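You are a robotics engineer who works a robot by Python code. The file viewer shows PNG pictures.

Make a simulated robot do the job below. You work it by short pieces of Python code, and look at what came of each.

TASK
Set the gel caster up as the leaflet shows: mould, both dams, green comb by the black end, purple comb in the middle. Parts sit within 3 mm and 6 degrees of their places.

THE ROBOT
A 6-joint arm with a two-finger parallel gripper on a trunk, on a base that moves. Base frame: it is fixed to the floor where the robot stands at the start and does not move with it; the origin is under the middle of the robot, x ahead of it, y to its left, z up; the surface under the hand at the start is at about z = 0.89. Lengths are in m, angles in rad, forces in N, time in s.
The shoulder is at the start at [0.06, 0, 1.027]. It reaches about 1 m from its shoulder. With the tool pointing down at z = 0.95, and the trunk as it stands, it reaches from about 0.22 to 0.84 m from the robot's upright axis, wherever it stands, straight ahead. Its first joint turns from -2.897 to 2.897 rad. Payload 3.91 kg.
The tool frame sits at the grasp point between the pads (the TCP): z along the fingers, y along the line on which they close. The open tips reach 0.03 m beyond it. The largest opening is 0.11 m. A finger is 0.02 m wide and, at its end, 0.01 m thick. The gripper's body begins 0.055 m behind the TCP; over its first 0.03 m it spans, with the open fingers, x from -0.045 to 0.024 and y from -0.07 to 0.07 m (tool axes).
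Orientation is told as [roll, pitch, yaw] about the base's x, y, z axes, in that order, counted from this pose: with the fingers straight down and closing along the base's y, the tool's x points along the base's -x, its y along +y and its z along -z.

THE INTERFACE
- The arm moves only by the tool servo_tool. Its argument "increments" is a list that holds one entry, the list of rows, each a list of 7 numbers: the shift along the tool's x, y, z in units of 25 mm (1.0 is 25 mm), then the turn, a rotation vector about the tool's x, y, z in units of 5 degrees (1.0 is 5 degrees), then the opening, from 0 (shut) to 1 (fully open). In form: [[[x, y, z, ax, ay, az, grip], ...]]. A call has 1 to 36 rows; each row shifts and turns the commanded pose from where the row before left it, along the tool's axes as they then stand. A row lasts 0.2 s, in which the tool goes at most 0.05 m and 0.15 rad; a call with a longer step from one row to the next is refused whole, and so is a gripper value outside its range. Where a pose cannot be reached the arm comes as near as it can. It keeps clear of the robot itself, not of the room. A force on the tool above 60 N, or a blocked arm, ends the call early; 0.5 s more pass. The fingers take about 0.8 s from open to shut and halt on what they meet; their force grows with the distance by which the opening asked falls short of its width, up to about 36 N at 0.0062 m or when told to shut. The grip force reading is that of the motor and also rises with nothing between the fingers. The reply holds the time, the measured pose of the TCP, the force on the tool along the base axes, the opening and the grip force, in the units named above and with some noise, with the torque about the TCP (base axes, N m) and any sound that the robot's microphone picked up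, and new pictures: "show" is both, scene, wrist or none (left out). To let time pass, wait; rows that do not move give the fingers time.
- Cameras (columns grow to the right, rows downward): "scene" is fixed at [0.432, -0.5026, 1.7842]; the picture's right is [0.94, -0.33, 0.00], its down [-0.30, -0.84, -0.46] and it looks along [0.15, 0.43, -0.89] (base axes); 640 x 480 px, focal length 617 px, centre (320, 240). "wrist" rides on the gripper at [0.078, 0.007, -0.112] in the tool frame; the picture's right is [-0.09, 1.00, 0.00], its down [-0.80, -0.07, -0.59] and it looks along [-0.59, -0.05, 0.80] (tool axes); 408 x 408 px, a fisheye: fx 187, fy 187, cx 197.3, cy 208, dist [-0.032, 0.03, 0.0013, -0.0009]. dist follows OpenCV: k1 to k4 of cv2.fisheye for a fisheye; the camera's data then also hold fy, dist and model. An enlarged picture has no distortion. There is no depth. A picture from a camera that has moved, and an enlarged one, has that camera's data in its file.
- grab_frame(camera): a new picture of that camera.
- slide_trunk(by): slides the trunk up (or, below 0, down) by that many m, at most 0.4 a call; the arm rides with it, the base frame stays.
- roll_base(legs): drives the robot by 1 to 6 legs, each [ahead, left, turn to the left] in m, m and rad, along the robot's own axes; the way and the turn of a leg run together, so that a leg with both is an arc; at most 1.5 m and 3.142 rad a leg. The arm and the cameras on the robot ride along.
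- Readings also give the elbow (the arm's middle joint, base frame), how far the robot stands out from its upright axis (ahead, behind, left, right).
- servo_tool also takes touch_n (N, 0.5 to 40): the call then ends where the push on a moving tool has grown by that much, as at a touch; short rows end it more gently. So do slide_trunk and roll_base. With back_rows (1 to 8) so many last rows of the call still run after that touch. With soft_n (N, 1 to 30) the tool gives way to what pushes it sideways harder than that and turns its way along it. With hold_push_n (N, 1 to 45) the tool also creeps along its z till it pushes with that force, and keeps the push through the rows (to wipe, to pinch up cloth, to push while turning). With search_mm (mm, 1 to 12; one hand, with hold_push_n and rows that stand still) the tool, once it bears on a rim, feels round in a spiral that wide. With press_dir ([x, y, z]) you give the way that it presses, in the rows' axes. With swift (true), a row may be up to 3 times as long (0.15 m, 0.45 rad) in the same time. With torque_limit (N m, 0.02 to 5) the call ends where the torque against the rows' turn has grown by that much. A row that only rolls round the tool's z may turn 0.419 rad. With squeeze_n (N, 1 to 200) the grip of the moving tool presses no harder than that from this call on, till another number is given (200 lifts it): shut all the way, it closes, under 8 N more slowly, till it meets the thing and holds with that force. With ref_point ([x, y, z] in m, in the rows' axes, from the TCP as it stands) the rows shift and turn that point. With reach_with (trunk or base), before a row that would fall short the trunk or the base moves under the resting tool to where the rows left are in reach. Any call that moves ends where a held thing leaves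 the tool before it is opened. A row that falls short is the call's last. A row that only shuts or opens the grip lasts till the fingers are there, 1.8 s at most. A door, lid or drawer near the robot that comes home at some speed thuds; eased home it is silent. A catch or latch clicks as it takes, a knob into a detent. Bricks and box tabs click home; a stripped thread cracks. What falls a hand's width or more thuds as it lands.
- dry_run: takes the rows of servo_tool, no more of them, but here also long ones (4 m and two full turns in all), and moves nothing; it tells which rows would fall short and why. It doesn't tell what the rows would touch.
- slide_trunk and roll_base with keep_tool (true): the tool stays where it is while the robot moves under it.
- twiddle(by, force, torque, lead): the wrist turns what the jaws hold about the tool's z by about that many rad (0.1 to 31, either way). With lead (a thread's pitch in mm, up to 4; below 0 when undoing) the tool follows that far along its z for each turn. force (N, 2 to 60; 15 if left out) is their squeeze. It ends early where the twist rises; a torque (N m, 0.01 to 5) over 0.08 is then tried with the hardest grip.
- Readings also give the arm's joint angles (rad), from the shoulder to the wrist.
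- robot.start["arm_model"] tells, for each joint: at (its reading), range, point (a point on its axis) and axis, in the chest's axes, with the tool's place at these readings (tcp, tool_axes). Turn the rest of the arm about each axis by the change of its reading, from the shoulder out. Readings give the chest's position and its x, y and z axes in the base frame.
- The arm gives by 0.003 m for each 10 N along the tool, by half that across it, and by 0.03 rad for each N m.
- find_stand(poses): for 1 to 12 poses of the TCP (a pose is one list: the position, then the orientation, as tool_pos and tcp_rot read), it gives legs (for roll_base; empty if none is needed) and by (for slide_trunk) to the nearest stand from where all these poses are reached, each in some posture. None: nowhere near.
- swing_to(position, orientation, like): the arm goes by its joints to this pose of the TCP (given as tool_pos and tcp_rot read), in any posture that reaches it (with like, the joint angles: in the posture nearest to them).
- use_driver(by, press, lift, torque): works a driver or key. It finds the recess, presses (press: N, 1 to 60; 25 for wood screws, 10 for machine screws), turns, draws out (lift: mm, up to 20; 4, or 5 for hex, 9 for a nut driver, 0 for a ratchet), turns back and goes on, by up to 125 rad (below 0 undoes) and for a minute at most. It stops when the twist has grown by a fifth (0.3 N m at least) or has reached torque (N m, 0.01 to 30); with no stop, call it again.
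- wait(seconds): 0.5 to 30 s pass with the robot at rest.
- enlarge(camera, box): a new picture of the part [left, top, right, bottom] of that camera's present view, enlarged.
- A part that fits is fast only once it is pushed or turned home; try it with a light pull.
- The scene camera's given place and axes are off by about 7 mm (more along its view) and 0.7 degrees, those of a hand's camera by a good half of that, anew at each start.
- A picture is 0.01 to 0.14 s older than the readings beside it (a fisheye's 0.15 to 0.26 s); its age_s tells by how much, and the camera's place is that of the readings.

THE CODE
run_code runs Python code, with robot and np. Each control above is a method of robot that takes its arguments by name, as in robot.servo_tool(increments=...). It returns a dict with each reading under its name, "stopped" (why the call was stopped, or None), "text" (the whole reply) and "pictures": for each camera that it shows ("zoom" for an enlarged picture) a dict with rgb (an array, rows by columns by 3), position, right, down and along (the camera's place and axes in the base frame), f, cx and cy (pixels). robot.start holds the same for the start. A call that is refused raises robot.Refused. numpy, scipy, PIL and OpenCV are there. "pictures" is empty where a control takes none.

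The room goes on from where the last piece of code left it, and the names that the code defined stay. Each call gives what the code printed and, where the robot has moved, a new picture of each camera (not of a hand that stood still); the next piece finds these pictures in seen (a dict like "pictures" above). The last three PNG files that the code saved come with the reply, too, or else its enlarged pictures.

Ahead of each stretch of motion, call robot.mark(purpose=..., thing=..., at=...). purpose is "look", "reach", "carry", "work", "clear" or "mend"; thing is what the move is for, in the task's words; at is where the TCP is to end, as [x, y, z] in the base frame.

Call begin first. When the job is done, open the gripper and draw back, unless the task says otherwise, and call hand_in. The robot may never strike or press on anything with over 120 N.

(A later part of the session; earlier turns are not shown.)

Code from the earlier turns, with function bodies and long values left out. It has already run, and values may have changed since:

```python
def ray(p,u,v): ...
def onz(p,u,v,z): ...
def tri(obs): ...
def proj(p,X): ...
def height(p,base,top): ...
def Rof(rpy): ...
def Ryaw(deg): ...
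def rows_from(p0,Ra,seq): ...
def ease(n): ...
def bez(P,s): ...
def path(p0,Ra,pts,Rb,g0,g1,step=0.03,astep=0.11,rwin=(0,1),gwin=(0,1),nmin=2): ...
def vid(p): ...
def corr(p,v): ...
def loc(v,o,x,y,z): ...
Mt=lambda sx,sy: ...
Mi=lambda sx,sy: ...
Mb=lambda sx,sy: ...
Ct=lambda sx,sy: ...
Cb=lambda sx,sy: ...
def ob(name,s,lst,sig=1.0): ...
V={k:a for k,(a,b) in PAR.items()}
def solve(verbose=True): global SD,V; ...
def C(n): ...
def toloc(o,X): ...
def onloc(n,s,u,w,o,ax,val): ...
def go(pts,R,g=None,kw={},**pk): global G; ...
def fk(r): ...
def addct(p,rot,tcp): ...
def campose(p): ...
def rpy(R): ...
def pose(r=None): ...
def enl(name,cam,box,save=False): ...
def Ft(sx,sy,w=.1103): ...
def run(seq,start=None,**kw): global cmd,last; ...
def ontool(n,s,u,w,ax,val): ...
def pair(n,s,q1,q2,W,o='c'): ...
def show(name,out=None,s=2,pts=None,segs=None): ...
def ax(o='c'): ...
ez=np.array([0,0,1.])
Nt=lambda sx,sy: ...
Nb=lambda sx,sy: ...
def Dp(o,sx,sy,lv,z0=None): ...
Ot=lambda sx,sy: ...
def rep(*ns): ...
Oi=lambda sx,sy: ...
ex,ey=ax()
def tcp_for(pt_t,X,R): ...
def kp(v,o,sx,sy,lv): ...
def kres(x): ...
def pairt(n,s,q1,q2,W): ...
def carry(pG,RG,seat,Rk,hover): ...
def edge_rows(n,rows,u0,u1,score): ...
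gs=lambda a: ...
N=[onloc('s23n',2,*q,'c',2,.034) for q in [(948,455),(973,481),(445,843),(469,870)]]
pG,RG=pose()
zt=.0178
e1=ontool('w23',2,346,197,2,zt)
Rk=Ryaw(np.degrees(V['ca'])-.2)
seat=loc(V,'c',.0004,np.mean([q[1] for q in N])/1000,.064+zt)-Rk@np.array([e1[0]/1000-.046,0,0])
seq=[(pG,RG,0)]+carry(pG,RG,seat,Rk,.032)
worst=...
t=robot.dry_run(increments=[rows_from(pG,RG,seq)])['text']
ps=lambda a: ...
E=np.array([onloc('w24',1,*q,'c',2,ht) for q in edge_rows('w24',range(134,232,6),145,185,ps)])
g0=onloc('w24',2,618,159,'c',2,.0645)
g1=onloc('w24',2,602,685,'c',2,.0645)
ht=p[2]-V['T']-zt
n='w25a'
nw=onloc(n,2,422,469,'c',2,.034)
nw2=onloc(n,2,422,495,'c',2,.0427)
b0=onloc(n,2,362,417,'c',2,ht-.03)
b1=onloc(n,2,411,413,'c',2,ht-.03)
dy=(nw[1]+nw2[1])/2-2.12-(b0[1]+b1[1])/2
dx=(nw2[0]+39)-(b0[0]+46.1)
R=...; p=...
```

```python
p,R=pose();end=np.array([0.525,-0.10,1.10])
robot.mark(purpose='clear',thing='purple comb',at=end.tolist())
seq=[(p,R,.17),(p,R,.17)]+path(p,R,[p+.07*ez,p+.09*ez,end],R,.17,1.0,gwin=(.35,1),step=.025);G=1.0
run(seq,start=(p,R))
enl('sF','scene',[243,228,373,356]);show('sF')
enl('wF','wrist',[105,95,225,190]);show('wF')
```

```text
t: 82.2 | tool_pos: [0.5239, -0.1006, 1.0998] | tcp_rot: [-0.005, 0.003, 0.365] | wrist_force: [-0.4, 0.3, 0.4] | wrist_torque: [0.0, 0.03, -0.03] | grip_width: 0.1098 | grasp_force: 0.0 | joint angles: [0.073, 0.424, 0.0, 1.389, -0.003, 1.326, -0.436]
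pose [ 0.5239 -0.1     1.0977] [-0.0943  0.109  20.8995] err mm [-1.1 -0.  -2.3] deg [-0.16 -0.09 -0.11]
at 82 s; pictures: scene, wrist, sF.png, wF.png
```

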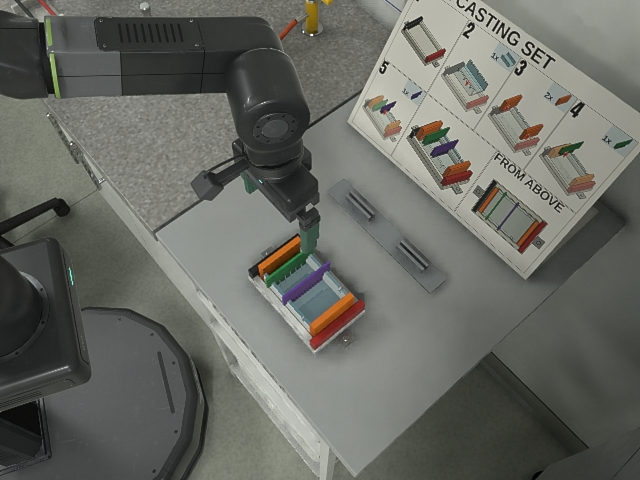

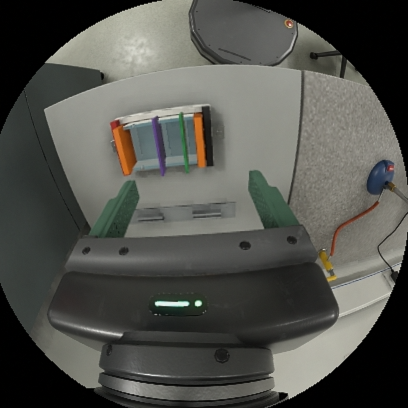

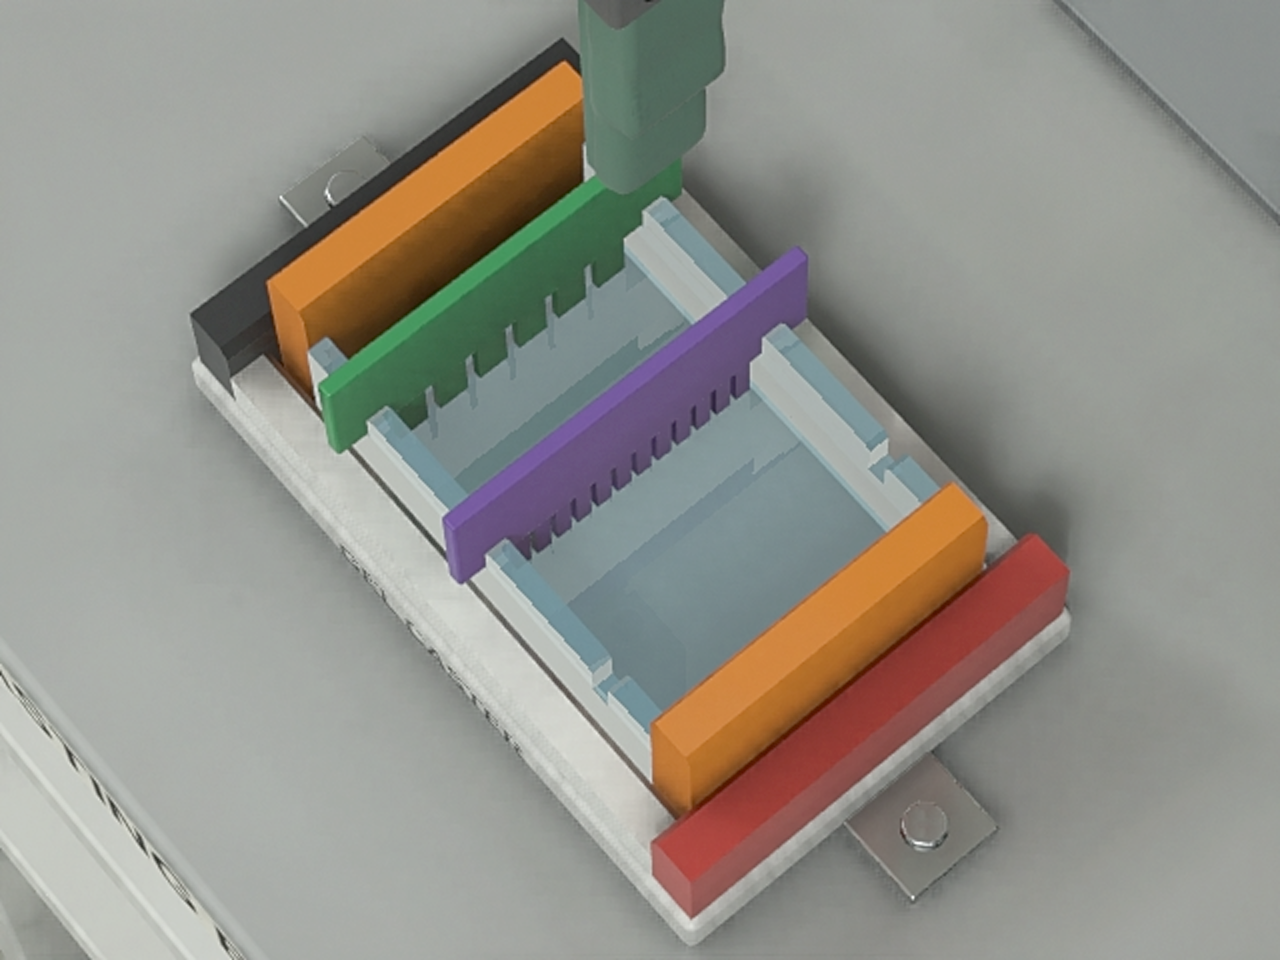

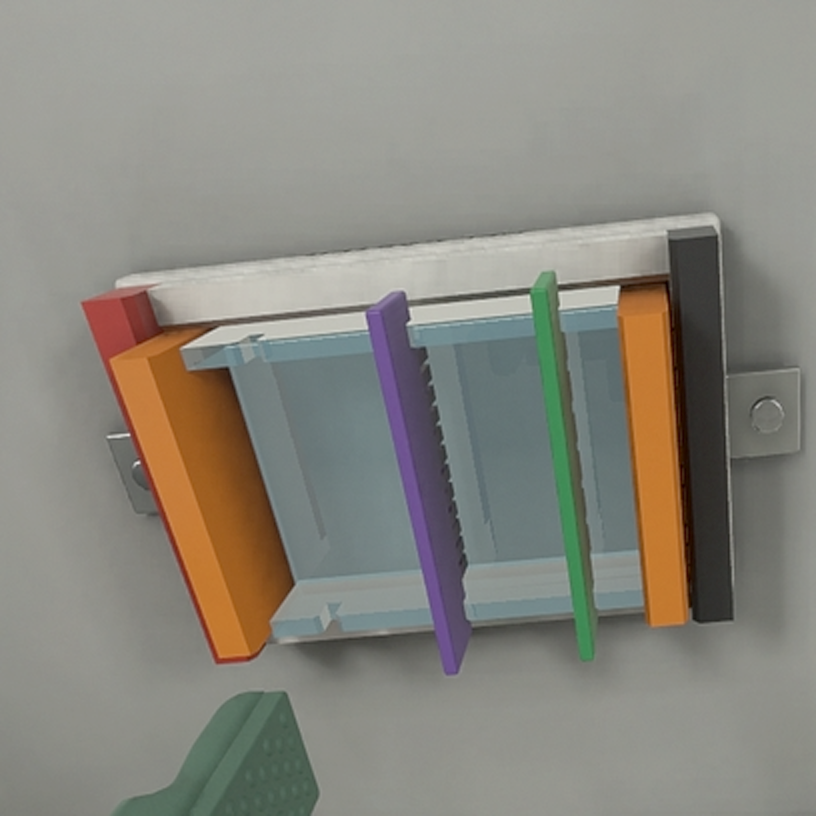

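```python
def meas(name,n,q1,q2,z,ynom):
    a=onloc(n,2,*q1,'c',2,z);b=onloc(n,2,*q2,'c',2,z);m=(a+b)/2
    print(name,n,'dx %.1f dy %.1f len %.1f yaw %.1f'%(m[0],m[1]-ynom,np.linalg.norm(b-a),np.degrees(np.arctan2(*(b-a)[[1,0]]))))
meas('purple','sF',(449,521),(804,251),.064,0)
meas('green','s23n',(170,548),(816,63),.064,38)
meas('red dam','sF',(672,738),(968,500),.060,-61.3)
meas('black dam edge','sF',(272,281),(566,60),.060,65.8)
meas('ref black wall','wF',(717,236),(734,620),V['cH'],79.7)
meas('purple','wF',(373,312),(451,675),.064,0)
meas('green','wF',(539,288),(587,661),.064,38)
meas('red dam','wF',(127,358),(234,657),.060,-61.3)
meas('black dam','wF',(642,318),(666,625),.060,61.3)
```

```text
purple sF dx 1.1 dy -1.0 len 91.1 yaw -0.6
green s23n dx -0.2 dy -0.7 len 91.5 yaw -0.2
red dam sF dx -1.2 dy -0.6 len 76.1 yaw -0.2
black dam edge sF dx 0.6 dy -1.1 len 77.2 yaw 0.3
ref black wall wF dx -0.2 dy 0.2 len 99.3 yaw 0.2
purple wF dx 0.4 dy -0.6 len 90.8 yaw -0.5
green wF dx -0.5 dy -0.4 len 91.4 yaw -0.3
red dam wF dx -1.9 dy 0.1 len 76.9 yaw -0.1
black dam wF dx 0.4 dy -1.2 len 75.9 yaw -0.2
at 82 s; pictures: none, as the robot has not moved
```

Request:
hand_in()

```text
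Handed in.
```

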